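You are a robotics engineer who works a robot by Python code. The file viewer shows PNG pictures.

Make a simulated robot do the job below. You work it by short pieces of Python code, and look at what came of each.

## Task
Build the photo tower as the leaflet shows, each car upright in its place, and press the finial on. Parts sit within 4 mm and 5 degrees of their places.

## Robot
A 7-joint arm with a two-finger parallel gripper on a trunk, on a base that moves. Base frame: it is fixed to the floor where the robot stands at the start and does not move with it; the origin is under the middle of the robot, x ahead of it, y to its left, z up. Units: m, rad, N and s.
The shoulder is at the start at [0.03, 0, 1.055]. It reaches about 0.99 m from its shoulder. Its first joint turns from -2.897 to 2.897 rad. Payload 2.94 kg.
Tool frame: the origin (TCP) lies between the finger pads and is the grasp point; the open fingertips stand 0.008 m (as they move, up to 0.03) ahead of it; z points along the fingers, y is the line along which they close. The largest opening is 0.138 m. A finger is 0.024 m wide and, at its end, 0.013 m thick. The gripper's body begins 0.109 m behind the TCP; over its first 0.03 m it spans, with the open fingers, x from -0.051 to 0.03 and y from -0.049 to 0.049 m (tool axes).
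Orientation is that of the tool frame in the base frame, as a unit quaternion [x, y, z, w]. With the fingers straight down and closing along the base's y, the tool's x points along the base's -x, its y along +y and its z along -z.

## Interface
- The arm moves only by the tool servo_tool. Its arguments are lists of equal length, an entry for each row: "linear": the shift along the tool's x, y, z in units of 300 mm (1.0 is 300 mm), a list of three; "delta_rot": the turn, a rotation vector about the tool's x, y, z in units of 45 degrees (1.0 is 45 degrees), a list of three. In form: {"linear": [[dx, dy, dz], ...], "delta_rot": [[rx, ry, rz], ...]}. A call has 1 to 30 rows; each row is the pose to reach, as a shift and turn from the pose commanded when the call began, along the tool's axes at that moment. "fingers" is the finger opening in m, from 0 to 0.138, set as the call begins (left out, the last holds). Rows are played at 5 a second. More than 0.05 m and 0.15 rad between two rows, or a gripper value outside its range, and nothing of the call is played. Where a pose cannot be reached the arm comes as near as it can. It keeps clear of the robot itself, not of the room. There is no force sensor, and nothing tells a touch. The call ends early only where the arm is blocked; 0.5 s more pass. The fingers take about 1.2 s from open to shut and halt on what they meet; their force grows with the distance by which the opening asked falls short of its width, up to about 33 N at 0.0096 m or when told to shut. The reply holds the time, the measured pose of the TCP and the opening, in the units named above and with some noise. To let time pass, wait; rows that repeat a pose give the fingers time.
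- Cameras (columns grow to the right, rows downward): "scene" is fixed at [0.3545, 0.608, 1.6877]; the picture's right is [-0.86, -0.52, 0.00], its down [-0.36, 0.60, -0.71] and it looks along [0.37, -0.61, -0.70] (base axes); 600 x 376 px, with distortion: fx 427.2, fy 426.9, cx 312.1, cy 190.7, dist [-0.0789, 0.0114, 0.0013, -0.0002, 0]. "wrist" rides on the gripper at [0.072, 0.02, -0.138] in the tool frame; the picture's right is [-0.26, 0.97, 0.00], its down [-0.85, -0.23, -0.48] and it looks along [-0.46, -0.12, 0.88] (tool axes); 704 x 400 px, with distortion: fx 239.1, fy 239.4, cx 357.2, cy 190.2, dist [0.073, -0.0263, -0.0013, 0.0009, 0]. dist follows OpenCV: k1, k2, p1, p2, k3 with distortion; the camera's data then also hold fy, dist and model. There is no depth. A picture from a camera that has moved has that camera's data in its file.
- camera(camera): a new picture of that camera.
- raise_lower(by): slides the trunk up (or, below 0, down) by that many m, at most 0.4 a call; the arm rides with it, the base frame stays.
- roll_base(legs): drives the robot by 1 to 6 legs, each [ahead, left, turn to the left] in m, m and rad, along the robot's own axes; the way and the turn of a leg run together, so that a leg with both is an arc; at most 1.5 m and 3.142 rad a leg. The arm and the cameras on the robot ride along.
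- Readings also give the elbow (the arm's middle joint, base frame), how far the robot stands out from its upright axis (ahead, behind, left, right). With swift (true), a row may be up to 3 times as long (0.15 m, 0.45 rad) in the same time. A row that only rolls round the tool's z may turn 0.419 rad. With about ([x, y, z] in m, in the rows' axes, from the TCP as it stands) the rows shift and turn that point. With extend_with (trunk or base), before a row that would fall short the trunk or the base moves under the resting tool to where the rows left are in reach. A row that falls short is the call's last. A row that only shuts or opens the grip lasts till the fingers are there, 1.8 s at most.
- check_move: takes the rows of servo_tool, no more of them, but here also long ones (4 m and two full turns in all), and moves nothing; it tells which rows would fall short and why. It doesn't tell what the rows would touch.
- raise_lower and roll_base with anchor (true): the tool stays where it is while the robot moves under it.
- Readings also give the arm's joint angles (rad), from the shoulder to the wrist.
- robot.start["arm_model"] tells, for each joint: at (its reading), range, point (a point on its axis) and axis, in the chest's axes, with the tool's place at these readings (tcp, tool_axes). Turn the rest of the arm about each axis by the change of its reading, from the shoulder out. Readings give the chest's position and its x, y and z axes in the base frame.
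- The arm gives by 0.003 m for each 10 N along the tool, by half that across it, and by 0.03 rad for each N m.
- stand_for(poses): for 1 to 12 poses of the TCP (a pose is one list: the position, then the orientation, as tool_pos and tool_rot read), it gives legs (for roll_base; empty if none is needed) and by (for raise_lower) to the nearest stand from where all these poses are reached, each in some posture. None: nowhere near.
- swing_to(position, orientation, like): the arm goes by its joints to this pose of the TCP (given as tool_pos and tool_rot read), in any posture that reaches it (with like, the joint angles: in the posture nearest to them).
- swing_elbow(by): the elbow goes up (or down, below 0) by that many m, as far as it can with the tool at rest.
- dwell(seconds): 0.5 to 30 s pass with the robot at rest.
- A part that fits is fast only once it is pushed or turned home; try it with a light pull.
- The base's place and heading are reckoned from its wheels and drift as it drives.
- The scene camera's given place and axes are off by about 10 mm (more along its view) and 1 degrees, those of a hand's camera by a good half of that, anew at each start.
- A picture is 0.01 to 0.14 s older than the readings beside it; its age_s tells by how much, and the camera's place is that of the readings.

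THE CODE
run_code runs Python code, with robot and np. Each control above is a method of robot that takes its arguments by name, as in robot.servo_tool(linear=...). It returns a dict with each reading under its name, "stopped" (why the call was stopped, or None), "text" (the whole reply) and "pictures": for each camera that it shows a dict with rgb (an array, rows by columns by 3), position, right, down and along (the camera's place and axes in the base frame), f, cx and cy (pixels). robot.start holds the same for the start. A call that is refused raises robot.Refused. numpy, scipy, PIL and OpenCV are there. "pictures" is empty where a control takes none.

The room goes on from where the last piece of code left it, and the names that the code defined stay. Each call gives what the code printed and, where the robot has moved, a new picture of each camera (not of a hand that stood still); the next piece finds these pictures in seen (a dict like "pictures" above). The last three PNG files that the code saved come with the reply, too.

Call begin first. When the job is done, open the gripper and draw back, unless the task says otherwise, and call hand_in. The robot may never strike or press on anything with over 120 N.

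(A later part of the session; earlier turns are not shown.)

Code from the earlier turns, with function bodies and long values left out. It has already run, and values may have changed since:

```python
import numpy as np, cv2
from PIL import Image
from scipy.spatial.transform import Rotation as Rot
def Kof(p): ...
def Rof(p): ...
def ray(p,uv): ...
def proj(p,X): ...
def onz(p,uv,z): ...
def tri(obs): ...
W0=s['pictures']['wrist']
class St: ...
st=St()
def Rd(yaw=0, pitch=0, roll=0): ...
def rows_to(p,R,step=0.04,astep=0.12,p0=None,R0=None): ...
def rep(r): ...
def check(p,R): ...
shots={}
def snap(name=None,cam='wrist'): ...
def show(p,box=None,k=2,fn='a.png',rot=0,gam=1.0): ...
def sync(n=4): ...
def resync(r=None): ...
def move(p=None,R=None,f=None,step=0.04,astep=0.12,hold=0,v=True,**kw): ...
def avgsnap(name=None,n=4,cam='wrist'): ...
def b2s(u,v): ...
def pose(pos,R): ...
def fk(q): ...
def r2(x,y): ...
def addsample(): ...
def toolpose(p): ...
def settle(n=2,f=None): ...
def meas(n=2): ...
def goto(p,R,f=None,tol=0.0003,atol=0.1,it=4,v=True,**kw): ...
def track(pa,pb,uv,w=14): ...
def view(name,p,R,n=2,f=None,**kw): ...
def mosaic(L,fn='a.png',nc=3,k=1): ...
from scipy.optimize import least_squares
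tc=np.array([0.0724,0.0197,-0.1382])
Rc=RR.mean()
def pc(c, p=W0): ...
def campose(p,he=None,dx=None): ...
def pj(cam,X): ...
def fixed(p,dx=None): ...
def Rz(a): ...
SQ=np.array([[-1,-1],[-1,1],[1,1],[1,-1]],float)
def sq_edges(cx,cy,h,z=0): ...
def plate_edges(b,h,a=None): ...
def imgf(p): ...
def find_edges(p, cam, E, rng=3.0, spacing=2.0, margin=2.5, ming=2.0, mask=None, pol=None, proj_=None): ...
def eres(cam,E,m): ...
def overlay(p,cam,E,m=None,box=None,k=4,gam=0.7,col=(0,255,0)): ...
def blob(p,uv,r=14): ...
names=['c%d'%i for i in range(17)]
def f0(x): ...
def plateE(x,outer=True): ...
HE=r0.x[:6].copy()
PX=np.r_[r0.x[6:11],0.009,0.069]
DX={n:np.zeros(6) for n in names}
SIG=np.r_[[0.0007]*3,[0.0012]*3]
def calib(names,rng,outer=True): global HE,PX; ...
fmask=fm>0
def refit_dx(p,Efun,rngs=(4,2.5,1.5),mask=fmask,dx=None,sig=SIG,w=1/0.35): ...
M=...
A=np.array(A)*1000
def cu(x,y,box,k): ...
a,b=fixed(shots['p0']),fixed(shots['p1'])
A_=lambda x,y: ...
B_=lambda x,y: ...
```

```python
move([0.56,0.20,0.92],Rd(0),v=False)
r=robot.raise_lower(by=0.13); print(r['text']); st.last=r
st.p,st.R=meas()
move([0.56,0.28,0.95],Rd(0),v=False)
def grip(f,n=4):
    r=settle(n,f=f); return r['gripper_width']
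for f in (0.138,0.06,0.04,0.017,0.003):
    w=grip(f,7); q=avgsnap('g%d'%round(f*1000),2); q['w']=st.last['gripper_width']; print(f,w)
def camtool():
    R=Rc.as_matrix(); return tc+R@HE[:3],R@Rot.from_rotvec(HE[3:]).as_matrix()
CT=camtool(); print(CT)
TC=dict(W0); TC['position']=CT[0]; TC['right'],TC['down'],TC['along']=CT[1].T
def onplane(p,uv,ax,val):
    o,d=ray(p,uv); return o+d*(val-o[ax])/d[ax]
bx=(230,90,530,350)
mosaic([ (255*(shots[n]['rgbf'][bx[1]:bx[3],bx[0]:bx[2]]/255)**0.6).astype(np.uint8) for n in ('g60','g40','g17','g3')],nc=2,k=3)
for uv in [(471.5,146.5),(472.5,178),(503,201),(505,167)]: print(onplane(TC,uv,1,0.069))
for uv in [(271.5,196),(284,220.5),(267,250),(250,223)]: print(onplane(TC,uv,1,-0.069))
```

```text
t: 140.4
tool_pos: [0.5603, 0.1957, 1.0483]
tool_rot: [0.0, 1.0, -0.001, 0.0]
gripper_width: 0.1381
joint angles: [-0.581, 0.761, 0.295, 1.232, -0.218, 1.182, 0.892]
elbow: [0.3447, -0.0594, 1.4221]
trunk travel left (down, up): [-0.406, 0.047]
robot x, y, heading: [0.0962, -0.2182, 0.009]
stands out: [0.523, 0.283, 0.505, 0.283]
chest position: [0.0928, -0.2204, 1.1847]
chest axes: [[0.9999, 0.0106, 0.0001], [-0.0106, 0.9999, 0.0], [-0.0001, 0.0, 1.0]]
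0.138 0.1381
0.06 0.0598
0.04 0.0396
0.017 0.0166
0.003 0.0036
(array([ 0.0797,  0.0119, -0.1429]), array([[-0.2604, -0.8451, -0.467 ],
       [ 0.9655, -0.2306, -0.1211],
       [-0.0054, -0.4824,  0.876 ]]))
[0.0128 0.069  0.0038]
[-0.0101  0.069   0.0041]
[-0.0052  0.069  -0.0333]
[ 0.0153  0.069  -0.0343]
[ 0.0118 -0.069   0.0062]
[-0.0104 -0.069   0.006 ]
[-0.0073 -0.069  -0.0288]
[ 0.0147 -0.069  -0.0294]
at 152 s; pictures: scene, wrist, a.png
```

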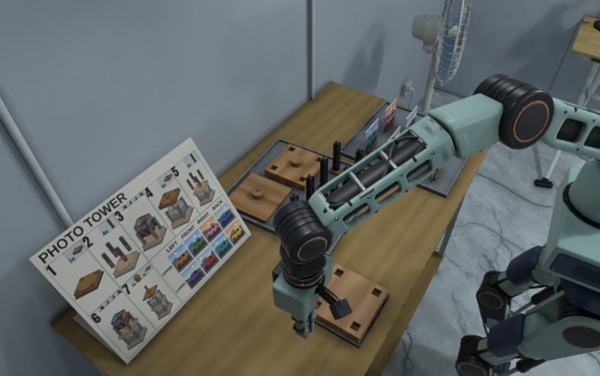

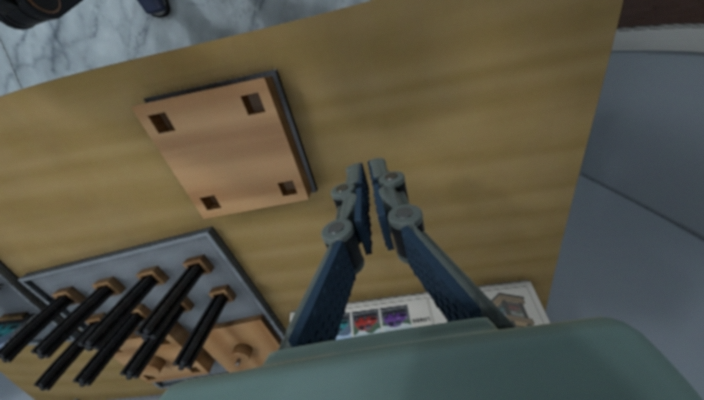

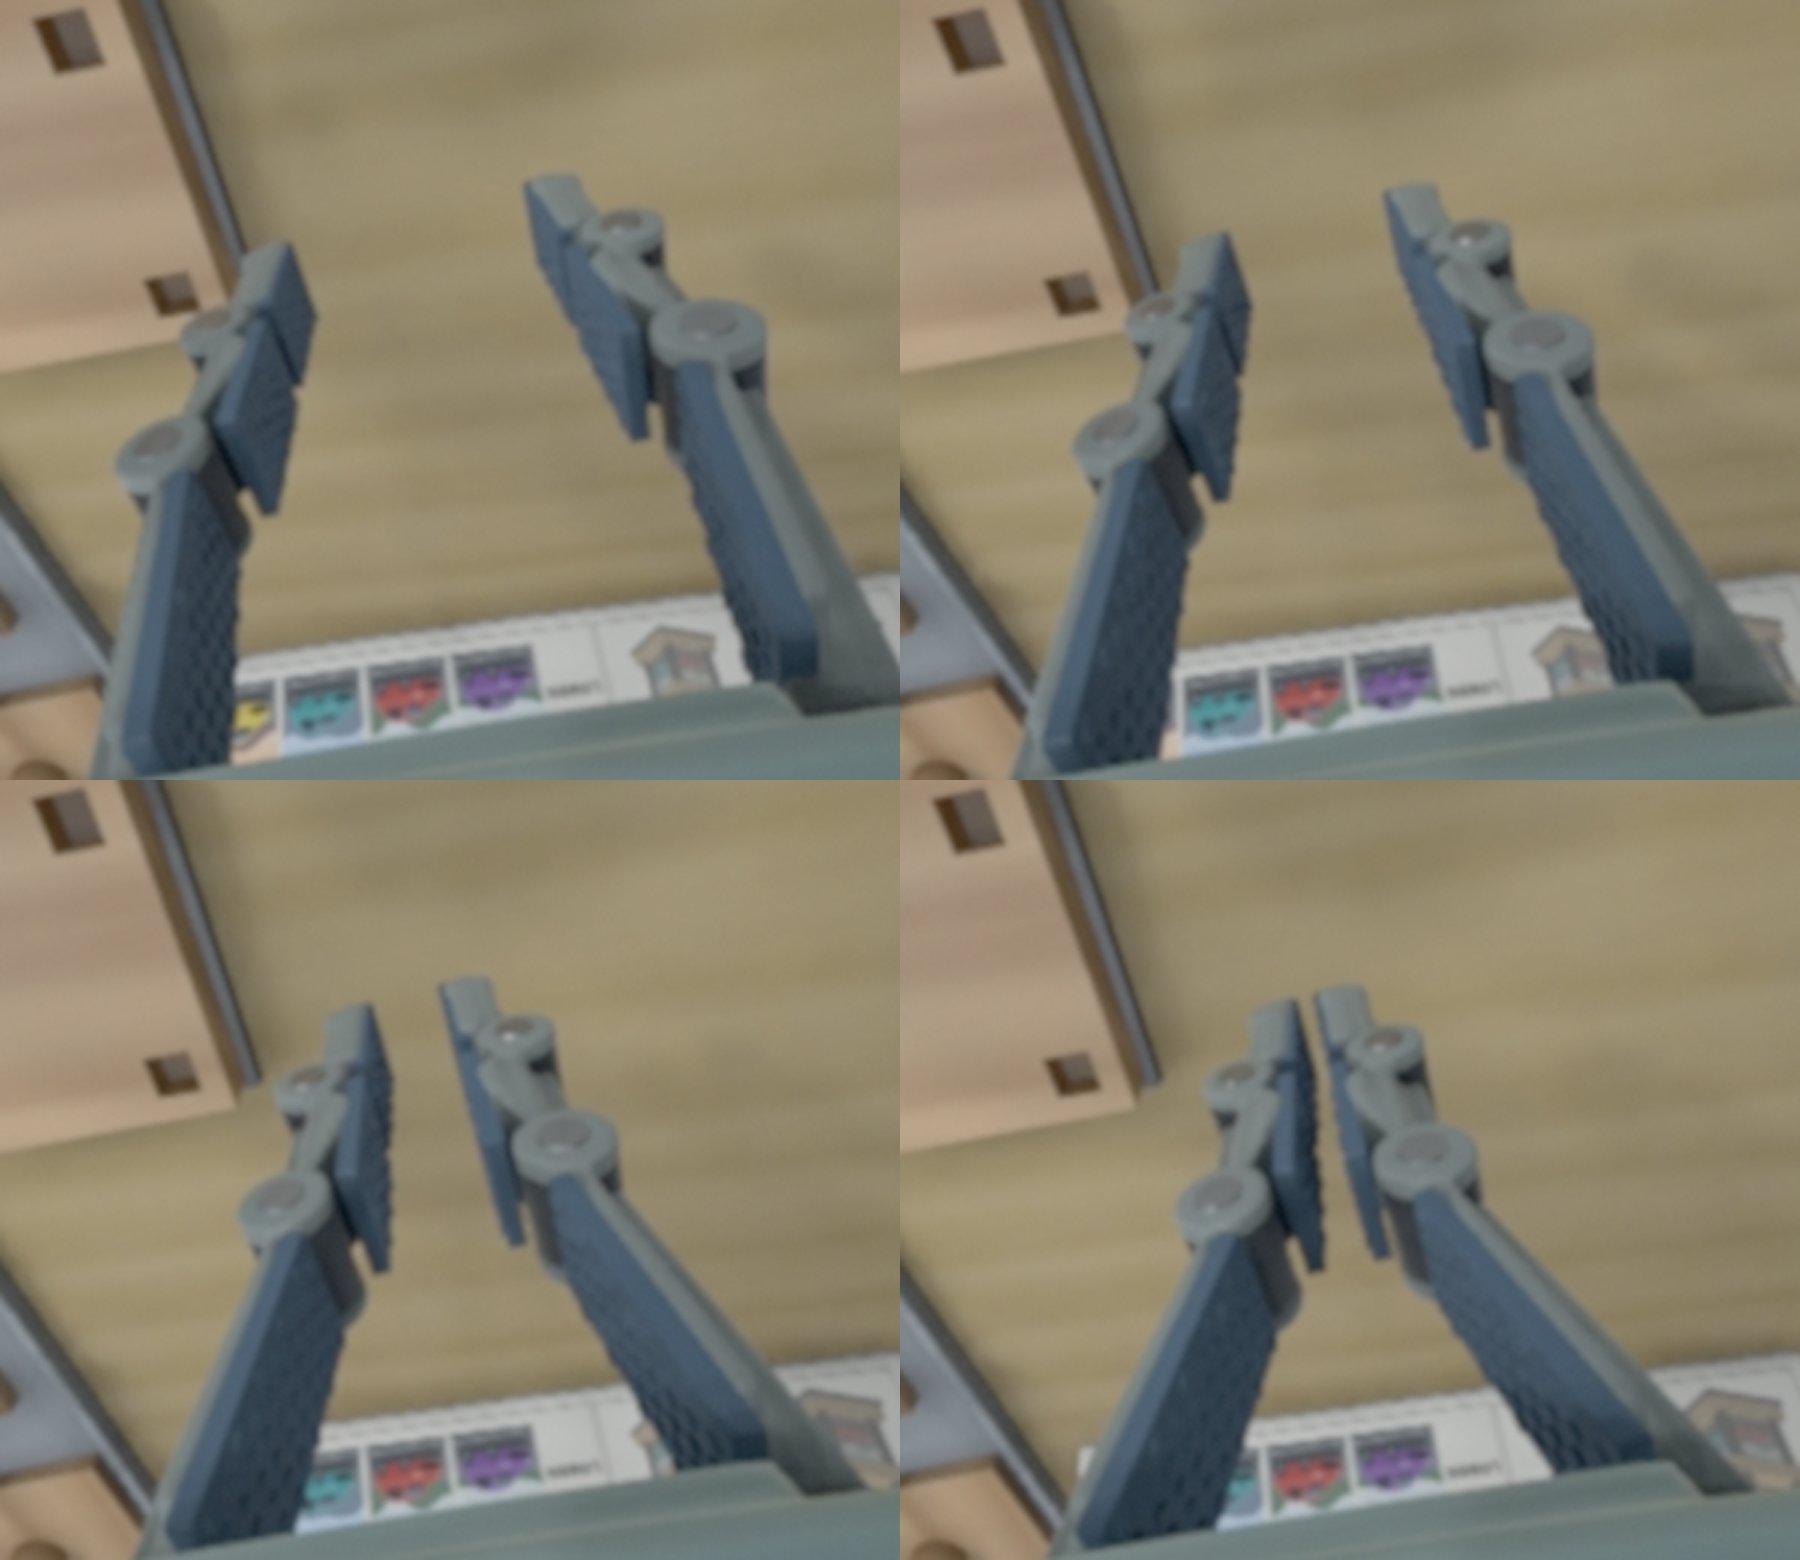

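```python
for nm,uvs in dict(g60=[(524,183),(290,243)],g40=[(484,191),(327,232)],g17=[(440,208),(371,223)],g3=[(415,213),(396,220)]).items():
    print(nm,[onplane(TC,cu(*u,(230,90),3),0,0.012) for u in uvs])
def hullmask(cam,pts,mask,dil=3):
    c=(np.asarray(pts)-cam[0])@cam[1]
    if (c[:,2]<0.02).any() or (np.abs(c[:,:2]/c[:,2:]).max()>2.0): 
        ok=(c[:,2]>0.02)&(np.abs(c[:,:2]/np.maximum(c[:,2:],1e-6)).max(1)<2.0)
        if ok.sum()<3: return mask
        pts=np.asarray(pts)[ok]
    U=pj(cam,pts); m=np.zeros(mask.shape,np.uint8); cv2.fillConvexPoly(m,cv2.convexHull(np.round(U).astype(np.int32)),1)
    if dil: m=cv2.dilate(m,np.ones((2*dil+1,2*dil+1),np.uint8))
    return mask|(m>0)
def boxpts(c,hx,hy,z0,z1,yaw=0):
    return np.array([np.r_[np.array(c[:2])+Rz(yaw)[:2,:2]@(sq*[hx,hy]),z] for sq in SQ for z in (z0,z1)])
def postxy(T,i,j): return T[:2]+Rz(T[3])[:2,:2]@np.array([i*T[4],-j*T[5]])
def trayE(T):
    E=[]
    for i in range(2):
        for j in range(4): E+=sq_edges(i*T[4],-j*T[5],T[6])
    return np.array(E)@Rz(T[3]).T+T[:3]
TR=np.array([0.6915,-0.0185,0.811,0.021,0.0715,0.0813,0.015])
present={(i,j) for i in range(2) for j in range(4)}
def robust(e): return np.sign(e)*np.sqrt(2*(np.sqrt(1+e*e)-1))
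def fitmodel(ps,Efun,x0,psig=None,maskf=None,rngs=(3,2,1.5),w=1/0.4,polf=None,sig=SIG,v=True,xprior=None,**kw):
    x=np.array(x0,float); n=len(x); dx=np.zeros((len(ps),6)); xp=x.copy() if xprior is None else np.array(xprior,float); psig=np.full(n,0.05) if psig is None else np.array(psig,float)
    for rng in rngs:
        Ms=[]
        for p,d in zip(ps,dx):
            cam=campose(p,None,d); E=Efun(x,cam)
            Ms.append(find_edges(p,cam,E,rng=rng,mask=maskf(p,cam,x) if maskf else None,pol=polf(x,cam) if polf else None,**kw))
        cams0=[campose(p,None,d) for p,d in zip(ps,dx)]
        def f(z):
            o=[(z[:n]-xp)/psig]
            for j,p in enumerate(ps):
                d=z[n+6*j:n+6*j+6]; o+=[robust(eres(campose(p,None,d),Efun(z[:n],cams0[j]),Ms[j])*w),d/sig]
            return np.concatenate(o)
        r=least_squares(f,np.r_[x,dx.ravel()],x_scale=0.001); x=r.x[:n]; dx=r.x[n:].reshape(-1,6)
    sd=np.sqrt(np.diag(np.linalg.inv(r.jac.T@r.jac)))[:n]
    cams=[campose(p,None,d) for p,d in zip(ps,dx)]
    if v:
        print('x',np.round(x*1000,2),'\nsd',np.round(sd*1000,2))
        for p,c,m,d in zip(ps,cams,Ms,dx):
            e=eres(c,Efun(x,c),m); print('  n',len(e),'rms %.2f'%np.sqrt(np.mean(e**2)) if len(e) else '',np.round(d*1000,1))
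    return x,cams,Ms,dx
def postmask(p,cam,T):
    m=fmask.copy() if p.get('w') is None or p['w']>0.13 else fingermask(p['w'])
    for (i,j) in present: m=hullmask(cam,boxpts(postxy(T,i,j),0.009,0.009,0.811,0.914,T[3]),m,2)
    return m
ps=[shots['p0'],shots['p1']]
RB=np.array([1,0,-1.])
TR,cams,Ms,dx=fitmodel(ps,lambda x,c:trayE(x),TR,maskf=postmask,polf=lambda x,c:[RB*1]*32)
def boxE(c,hx,hy,z0,z1,yaw):
    P=boxpts(c,hx,hy,z0,z1,yaw); E=[]
    for k in range(4): E+=[(P[2*k],P[2*k+1]),(P[2*k],P[(2*k+2)%8]),(P[2*k+1],P[(2*k+3)%8])]
    return E
ims=[]
for p,c,m in zip(ps,cams,Ms):
    E=list(trayE(TR))+sum([boxE(postxy(TR,i,j),0.0085,0.0085,0.811,0.913,TR[3]) for i,j in present],[])
    ims.append(overlay(p,c,E,m,k=4,gam=0.55))
mosaic(ims,nc=1)
```

```text
g60 [array([0.012 , 0.0308, 0.0274]), array([ 0.012 , -0.0302,  0.0272])]
g40 [array([0.012 , 0.021 , 0.0289]), array([ 0.012 , -0.0203,  0.0283])]
g17 [array([0.012 , 0.0094, 0.0252]), array([ 0.012 , -0.0085,  0.0269])]
g3 [array([0.012 , 0.003 , 0.0261]), array([ 0.012 , -0.0019,  0.0247])]
x [691.95 -18.01 808.06  17.43  70.78  81.65  15.75] 
sd [0.63 0.6  3.37 0.93 0.81 0.93 0.18]
  n 172 rms 0.55 [-0.5 -0.3 -0.4  3.7 -0.4 -0.4]
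  n 238 rms 0.41 [0.5 0.3 0.4 1.  0.3 0.3]
at 152 s; pictures: a.png
```

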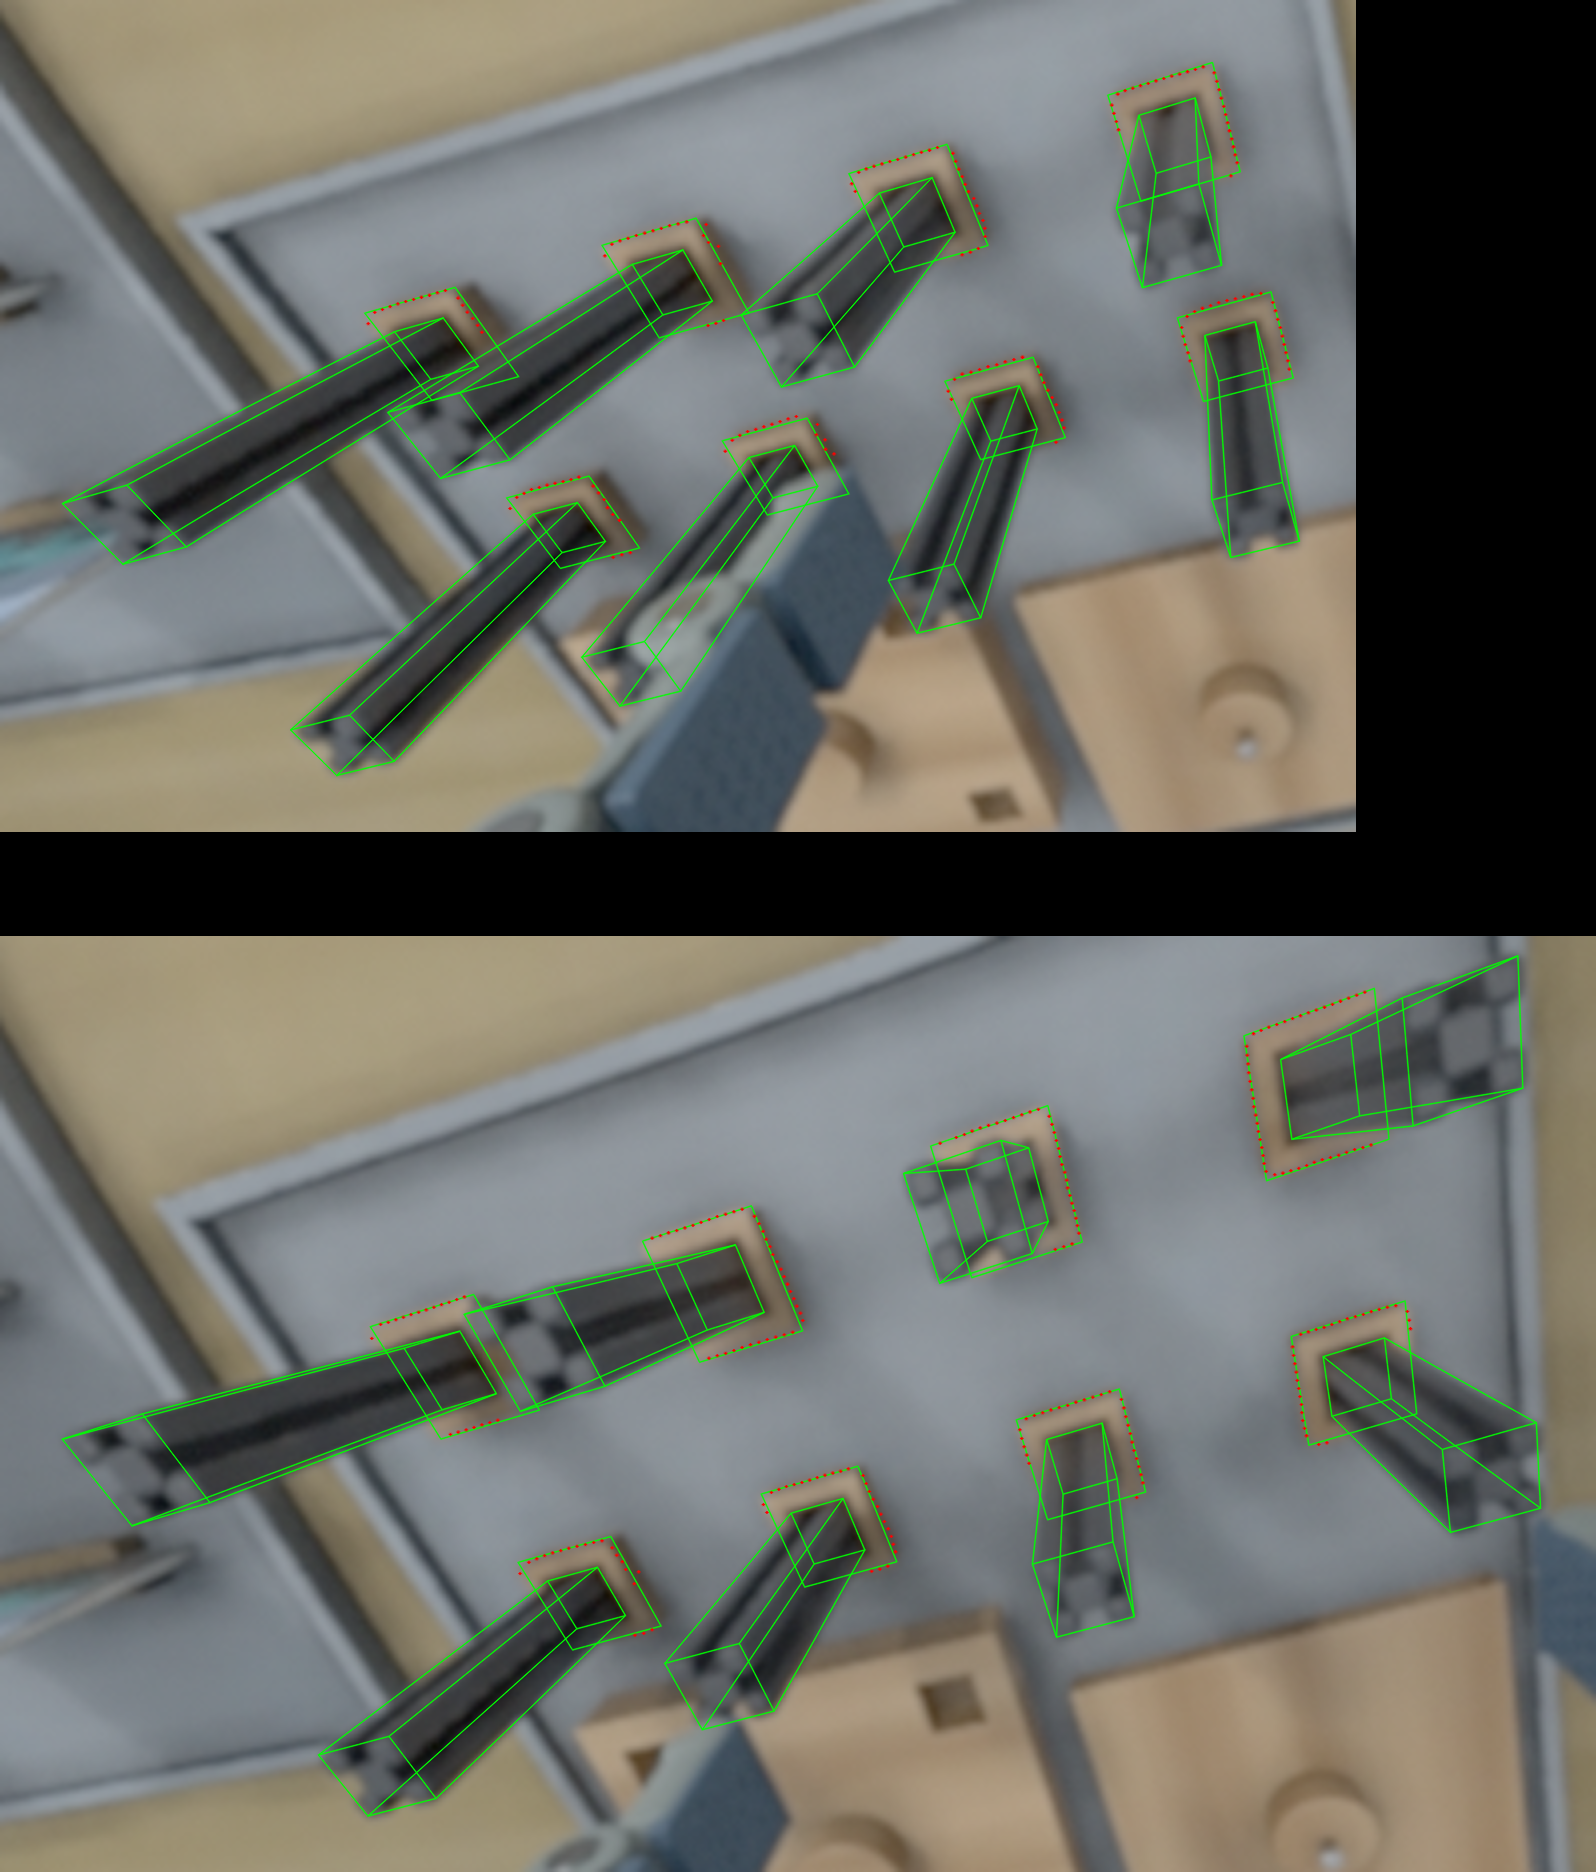

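```python
bodym=np.zeros((400,704),np.uint8); cv2.fillPoly(bodym,[np.array([(150,400),(170,378),(265,346),(490,313),(620,314),(704,390),(704,400)])],1); bodym=bodym>0
def fingermask(w,dil=2):
    if w>0.13: return fmask.copy()
    m=bodym.copy(); h=w/2
    for sg in (-1,1):
        m=hullmask(CT,[(x,sg*y,z) for x in (-0.013,0.013) for y in (h,h+0.014) for z in (-0.005,0.03)],m,dil)
        m=hullmask(CT,[(x,sg*y,z) for x in (-0.013,0.017) for y in (h,h+0.022) for z in (-0.05,0.003)],m,dil)
        m=hullmask(CT,[(x,sg*y,-0.04) for x in (-0.013,0.017) for y in (h+0.004,h+0.022)]+[(x,sg*y,-0.10) for x in (-0.013,0.017) for y in (0.018,0.046)],m,dil)
    return m
st.chest=np.array([0.093,-0.2204]); st.head=0.0106
def fuse(p,r):
    a,Ra=toolpose(p); b=np.array(r['tool_pos'])-[0.00066,-0.00028,0.00038]
    t,R,_=fk(r['joint angles']); c=Rz(st.head)@t+np.r_[st.chest,r['chest position'][2]]-[0.0004,-0.0004,0]; Rf=Rot.from_matrix(Rz(st.head)@R)
    st.dbg=(a,b,c)
    pos=(a+b+c)/3 if np.linalg.norm(c-(a+b)/2)<0.003 else (a+b)/2
    R=Ra*Rot.from_rotvec(0.35*(Ra.inv()*Rf).as_rotvec()) if (Ra.inv()*Rf).magnitude()<0.008 else Ra
    q=dict(p); q['position']=pos+R.apply(tc); q['right'],q['down'],q['along']=(R*Rc).as_matrix().T; q['w']=r['gripper_width']; q['T']=(pos,R); q['cp']=st.p.copy(); q['cR']=st.R; q['q']=np.array(r['joint angles'])
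    return q
def look(name=None,n=2,sn=2):
    r=settle(sn); q=fuse(avgsnap(None,n),r); st.img=q
    if name: shots[name]=q
    return q
def sync(q=None):
    q=q or look(n=1); st.p,st.R=q['T'][0].copy(),q['T'][1]; return q
def reach(p,R):
    w=np.array(p)-R.apply([0,0,0.272]); sh=np.r_[st.chest+Rz(st.head)[:2,:2]@[0.03,0],st.last['chest position'][2]]; return float(np.linalg.norm(w-sh))
def err(q): 
    return np.round((q['T'][0]-st.p)*1000,1),np.round(np.degrees((q['T'][1]*st.R.inv()).as_rotvec()),2)
SIG=np.r_[[0.0005]*3,[0.0009]*3]
ty=np.degrees(TR[3])
move([0.62,0.12,1.0],Rd(ty),f=0.045)
sync()
c=postxy(TR,1,0); print(c,reach([*c,0.96],Rd(ty)))
move([*c,0.98],Rd(ty)); sync(); move([*c,0.955],Rd(ty)); q=look('p2',3); print(err(q),st.dbg)
TR,cams,Ms,dx=fitmodel([shots[k] for k in ('p0','p1','p2')],lambda x,c:trayE(x),TR,maskf=postmask,polf=lambda x,c:[RB]*32,sig=SIG)
E=list(trayE(TR))+sum([boxE(postxy(TR,i,j),0.0085,0.0085,0.811,0.913,TR[3]) for i,j in present],[])
Image.fromarray(overlay(q,cams[-1],E,Ms[-1],box=(150,0,500,260),k=4,gam=0.55)).save('a.png')
```

```text
t=153.4 pos=[0.6176, 0.1181, 1.0003] err_mm=[-2.4 -1.9  0.3] aerr_deg=[-0.    0.11  0.15] w=0.0444 stop=None
[ 0.7627 -0.0168] 0.6729044944146344
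t=155.6 pos=[0.7637, -0.0146, 0.9772] err_mm=[ 1.   2.2 -2.8] aerr_deg=[0.34 0.12 0.03] w=0.0444 stop=None
t=156.7 pos=[0.7649, -0.0176, 0.955] err_mm=[ 2.2 -0.8  0. ] aerr_deg=[0.23 0.   0.03] w=0.0444 stop=None
(array([ 0.3, -0.5, -0.3]), array([-0.23, -0.1 ,  0.06])) (array([ 0.7633, -0.0173,  0.9551]), array([ 0.7623, -0.0171,  0.9542]), array([ 0.7634, -0.0175,  0.9547]))
x [691.55 -19.25 809.55  17.59  70.29  80.28  15.5 ] 
sd [0.36 0.33 2.22 0.59 0.53 0.61 0.12]
  n 157 rms 0.50 [-0.5 -0.3  0.5 -0.4  0.2 -0.5]
  n 232 rms 0.37 [ 0.1  0.4 -0.7 -0.3 -0.   0.4]
  n 187 rms 0.40 [ 0.4 -0.1  0.2 -0.6 -0.4  0.1]
at 157 s; pictures: scene, wrist, a.png
```

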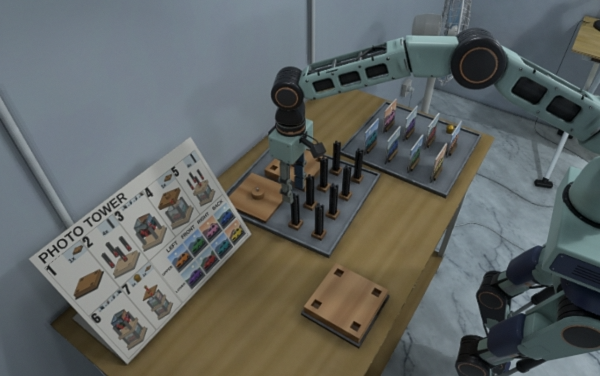

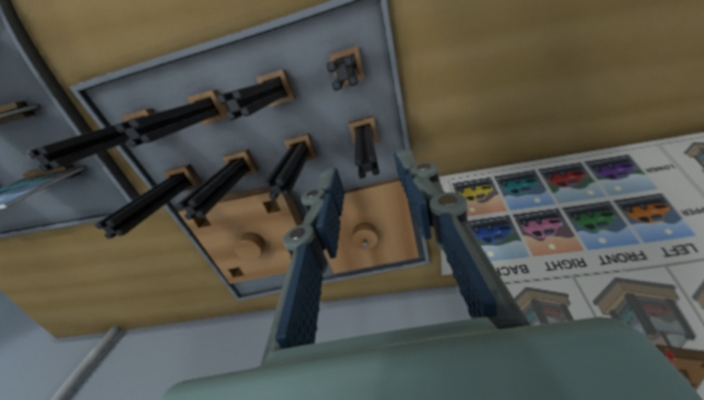

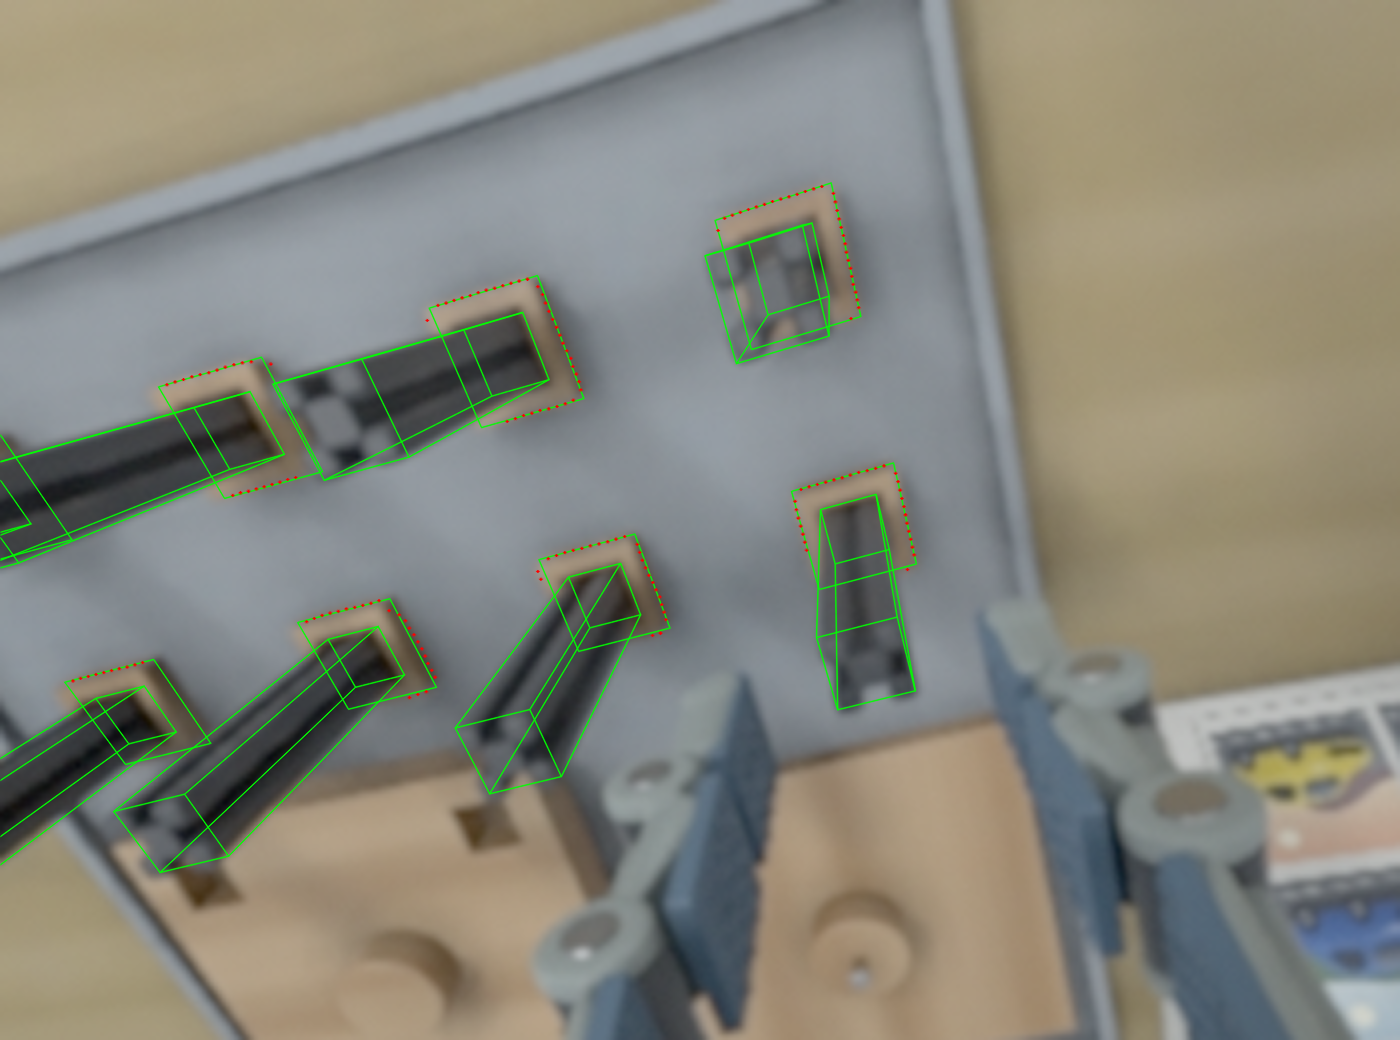

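```python
NRM=np.array([[-1,0,0],[0,1,0],[1,0,0],[0,-1,0]],float) # face k between corner k and k+1
def post_local(h,L,bar=0.0052,z0=0.0):
    # origin at top centre, z up. returns edges, (normal a, normal b)
    E=[];F=[]
    for k in range(4):
        c=SQ[k]*h; E.append(([*c,-L+z0],[*c,-0.001])); F.append((NRM[k-1],NRM[k]))
    for z,nz in ((0,1),(-L,-1)):
        for k in range(4):
            a=SQ[k]*h;b=SQ[(k+1)%4]*h; d=(b-a)/np.linalg.norm(b-a)
            E.append(([*a,z],[*(a+d*bar),z])); E.append(([*(b-d*bar),z],[*b,z])); F+=[(NRM[k],np.array([0,0,nz]))]*2
    return np.array(E,float),np.array(F,float)
def sil_pol(E,F,cam,col=np.ones(3)/3,dark=True):
    P=[]
    for (A,B),(n1,n2) in zip(E,F):
        m=(A+B)/2; v=cam[0]-m; s1,s2=n1@v,n2@v
        if s1*s2>=0: P.append(np.zeros(3)); continue
        U=pj(cam,np.array([m,m+1e-3*(B-A),m+1e-4*(n1*abs(s2)+n2*abs(s1))/(abs(s1)+abs(s2))])); d=U[1]-U[0]; N=np.array([-d[1],d[0]])
        P.append(col*np.sign(N@(U[2]-U[0]))*(1 if dark else -1))
    return P
def post_world(top,R,h,L):
    E,F=post_local(h,L); return E@R.T+top,F@R.T
keys=sorted(present)
def allposts(x):
    Es=[];Fs=[]
    for i,j in keys:
        E,F=post_world(np.r_[postxy(x,i,j),x[2]],Rz(x[3]),x[6],0.095); Es.append(E[:12]);Fs.append(F[:12])
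    return np.concatenate(Es),np.concatenate(Fs)
def overlapmask(p,cam,x):
    m=fingermask(p.get('w') or 0.138); cnt=np.zeros((400,704),int)
    for i,j in keys: cnt+=hullmask(cam,boxpts(postxy(x,i,j),0.0085,0.0085,0.811,0.913,x[3]),np.zeros((400,704),bool),4)
    return m|(cnt>1)
PT=np.r_[TR[:2],0.913,TR[3:6],0.0085]
ps=[shots[k] for k in ('p0','p1','p2','c5','c13','c21')]
PT,cams,Ms,dx=fitmodel(ps,lambda x,c:allposts(x)[0],PT,maskf=overlapmask,polf=lambda x,c:sil_pol(*allposts(x),c),sig=SIG*1.3,margin=2.0)
mosaic([overlay(ps[i],cams[i],allposts(PT)[0],Ms[i],k=4,gam=0.55) for i in (1,2)],nc=1)
```

```text
x [692.1  -19.41 916.05  15.37  70.13  79.93   8.17] 
sd [0.37 0.29 0.52 0.54 0.16 0.18 0.02]
  n 365 rms 0.39 [ 0.1 -0.7 -1.3 -1.3 -0.5 -0.7]
  n 383 rms 0.58 [ 0.7  0.6 -1.7 -1.9 -0.3 -2.4]
  n 408 rms 0.51 [ 0.3  0.1  0.6 -4.1 -3.  -0. ]
  n 215 rms 0.42 [-0.8 -0.2  0.  -0.   0.2  0.8]
  n 420 rms 0.52 [-1.2  0.5  2.4  0.1 -1.1  0.8]
  n 213 rms 0.33 [ 1.  -0.2  0.   0.  -1.   0.2]
at 157 s; pictures: a.png
```

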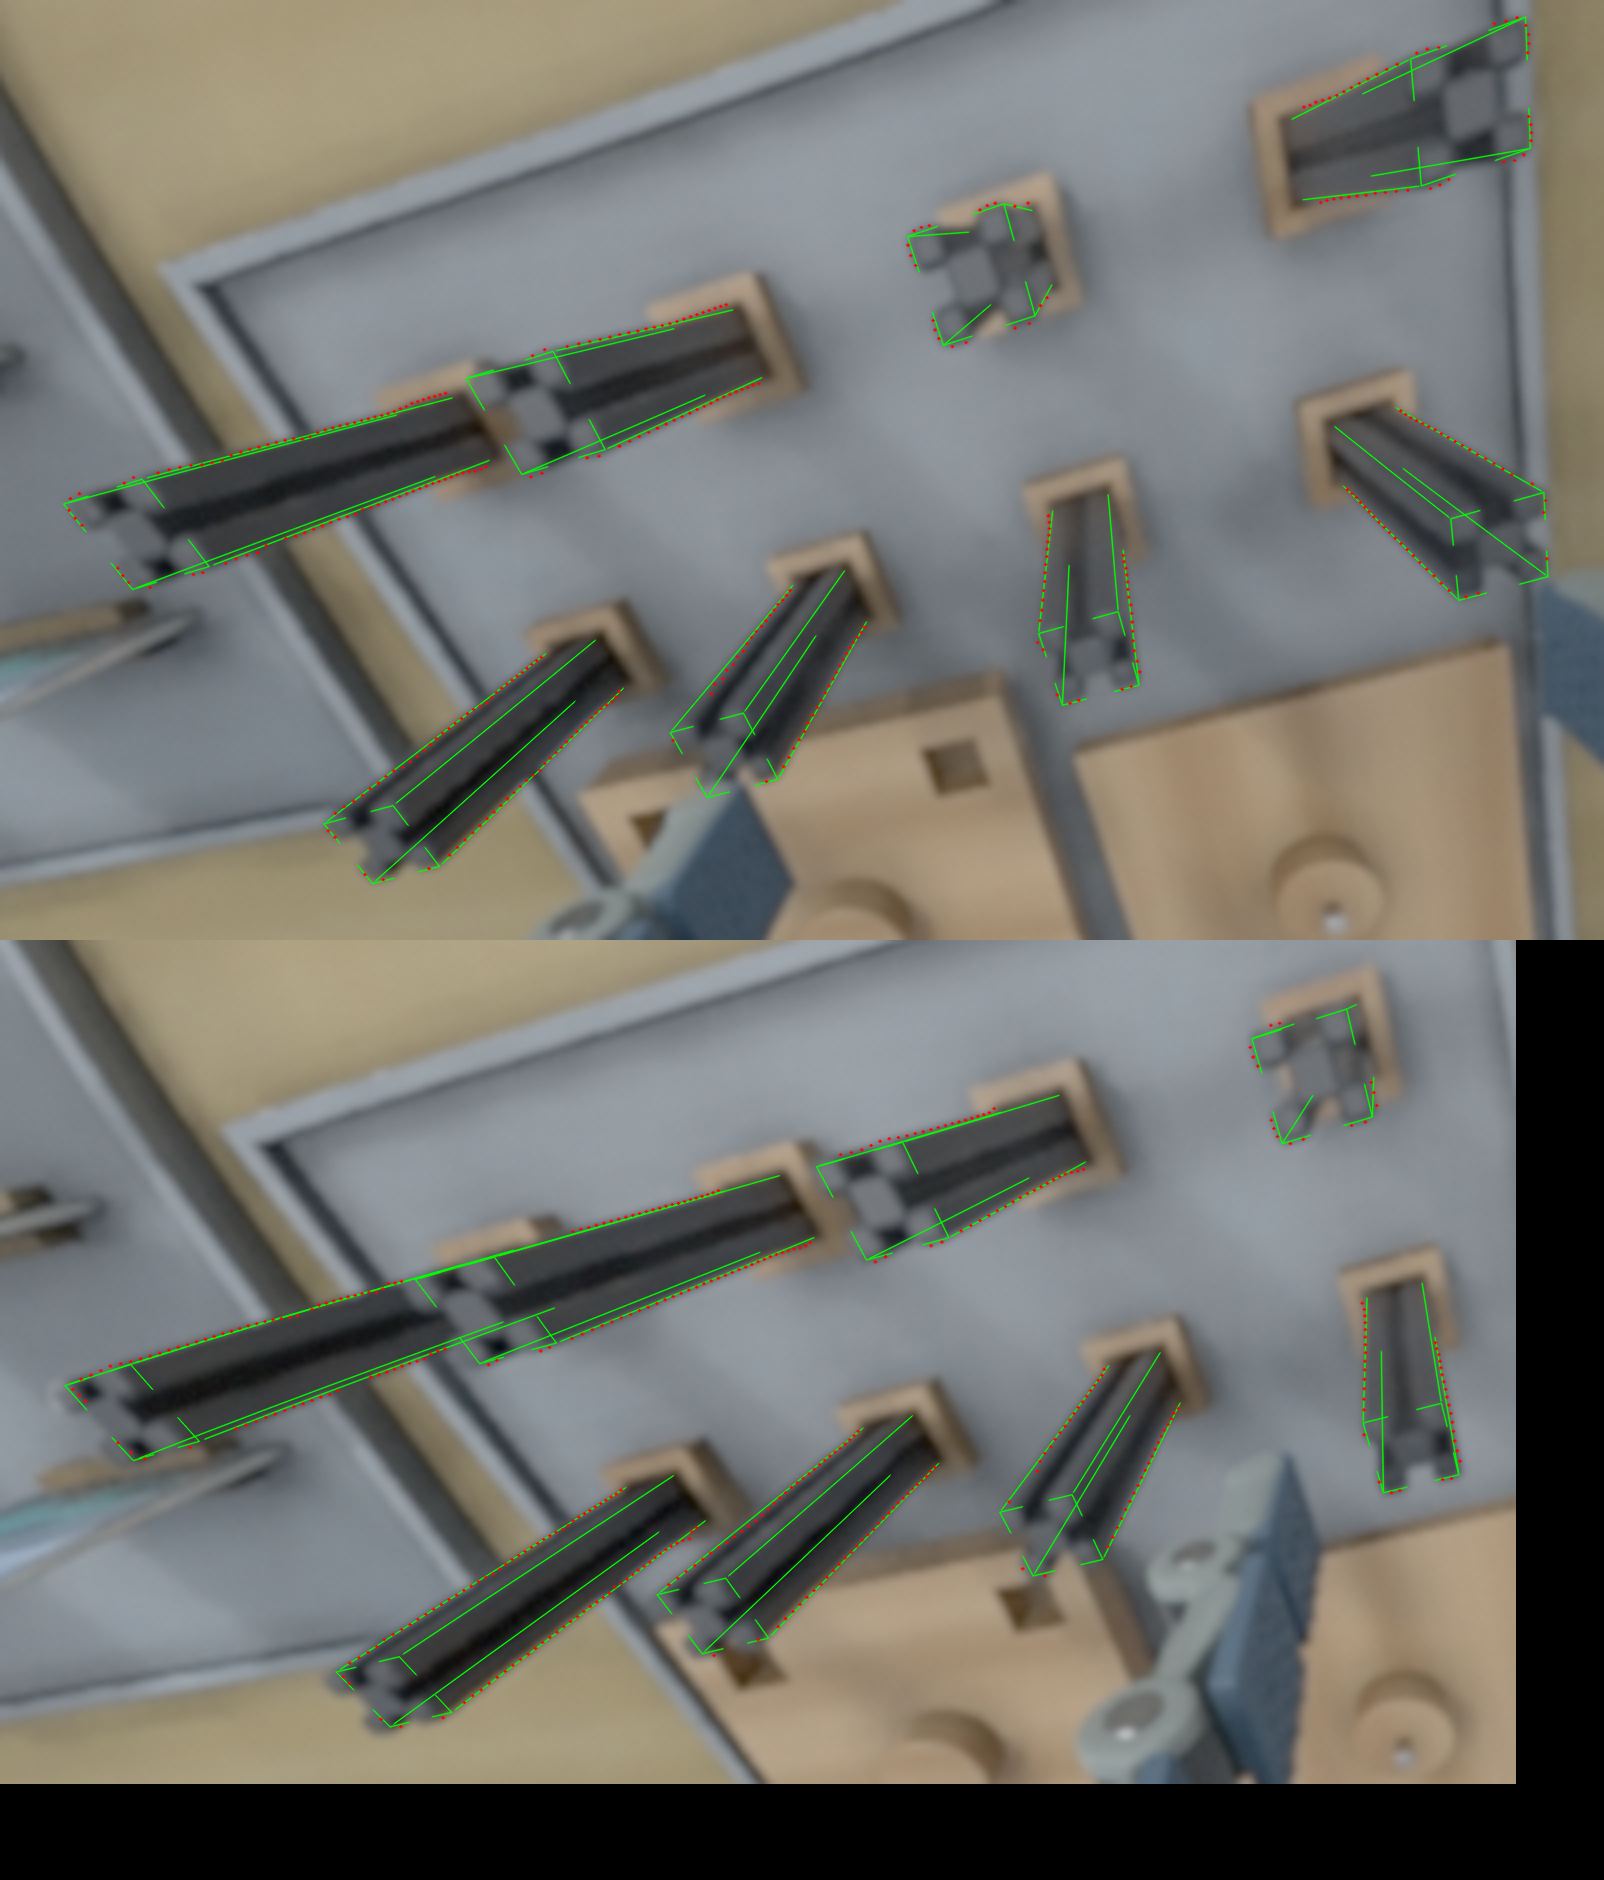

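```python
PT[4]=0.070;PT[5]=0.080; ty=np.degrees(PT[3]); 
c=postxy(PT,1,0); print(c)
sync(q); move([*c,0.93],Rd(ty)); q=sync(); move([*c,0.91],Rd(ty)); q=look('pg0'); print(q['T'][0],err(q))
print(grip(0.0,6)); q=look('pg1'); print(q['T'][0],err(q),q['w'])
mosaic([(255*(shots[n]['rgbf'][80:300,270:470]/255)**0.55).astype(np.uint8) for n in ('pg0','pg1')],nc=2,k=4)
```

```text
[ 0.7621 -0.0183]
t=157.9 pos=[0.7637, -0.0179, 0.9312] err_mm=[1.6 0.4 1.2] aerr_deg=[-0.    0.23 -0.19] w=0.0444 stop=None
t=159.0 pos=[0.7637, -0.018, 0.9086] err_mm=[ 1.6  0.3 -1.4] aerr_deg=[-0.    0.11 -0.19] w=0.0444 stop=None
[ 0.7627 -0.0177  0.9095] (array([ 0.6,  0.6, -0.5]), array([ 0.04,  0.13, -0.22]))
0.018
[ 0.7627 -0.0177  0.9095] (array([ 0.6,  0.6, -0.5]), array([ 0.04,  0.13, -0.22])) 0.018
at 162 s; pictures: scene, wrist, a.png
```

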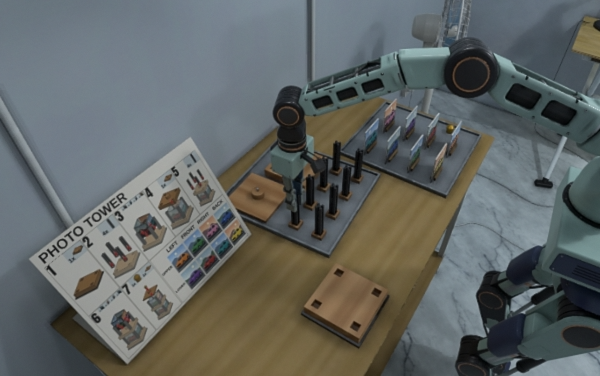

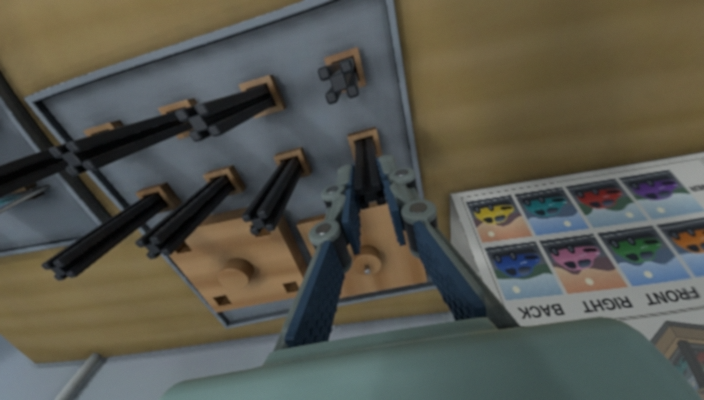

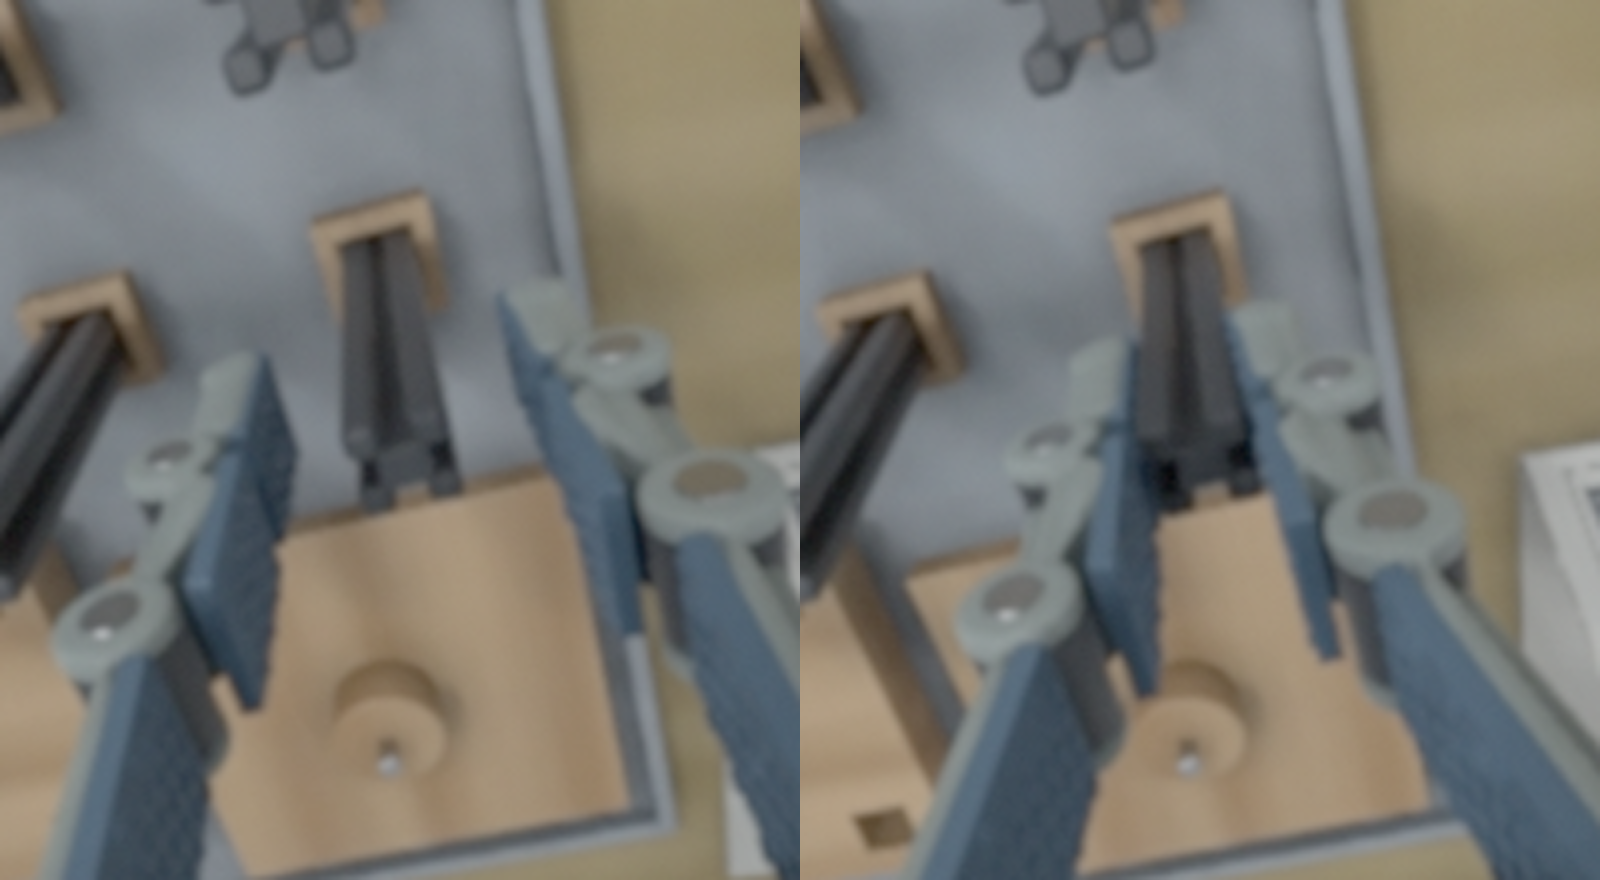

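```python
move(st.p+[0,0,0.02],step=0.005); q=look('pl0',3); s0=avgsnap('s_pl0',4,'scene')
move(st.p+[0,0,0.11],step=0.02); q=look('pl1',3)
present.discard((1,0))
move([0.62,0.08,1.04]); move([0.56,0.128,0.97],Rd(np.degrees(PX[3]))); q=look('pl2',4); s1=avgsnap('s_pl2',4,'scene'); print(q['w'],err(q))
mosaic([(255*(shots[n]['rgbf'][110:230,320:420]/255)**0.55).astype(np.uint8) for n in ('pl0','pl1','pl2')],nc=3,k=6)
show(s1,(290,200,400,340),k=8,fn='b.png',gam=0.6)
```

```text
t=163.1 pos=[0.7624, -0.0196, 0.9306] err_mm=[ 0.3 -1.3  0.6] aerr_deg=[-0.    0.11 -0.19] w=0.018 stop=None
t=165.2 pos=[0.7626, -0.0208, 1.0421] err_mm=[ 0.5 -2.5  2.1] aerr_deg=[-0.    0.11 -0.19] w=0.018 stop=None
t=167.1 pos=[0.62, 0.0786, 1.0434] err_mm=[ 0.  -1.4  3.4] aerr_deg=[-0.    0.11 -0.19] w=0.018 stop=None
t=168.1 pos=[0.559, 0.1272, 0.9703] err_mm=[-1.  -0.8  0.3] aerr_deg=[ 0.11 -0.12  0.09] w=0.018 stop=None
0.018 (array([-0.7, -0.4,  0.7]), array([ 0.18, -0.01,  0.11]))
at 169 s; pictures: scene, wrist, a.png, b.png
```

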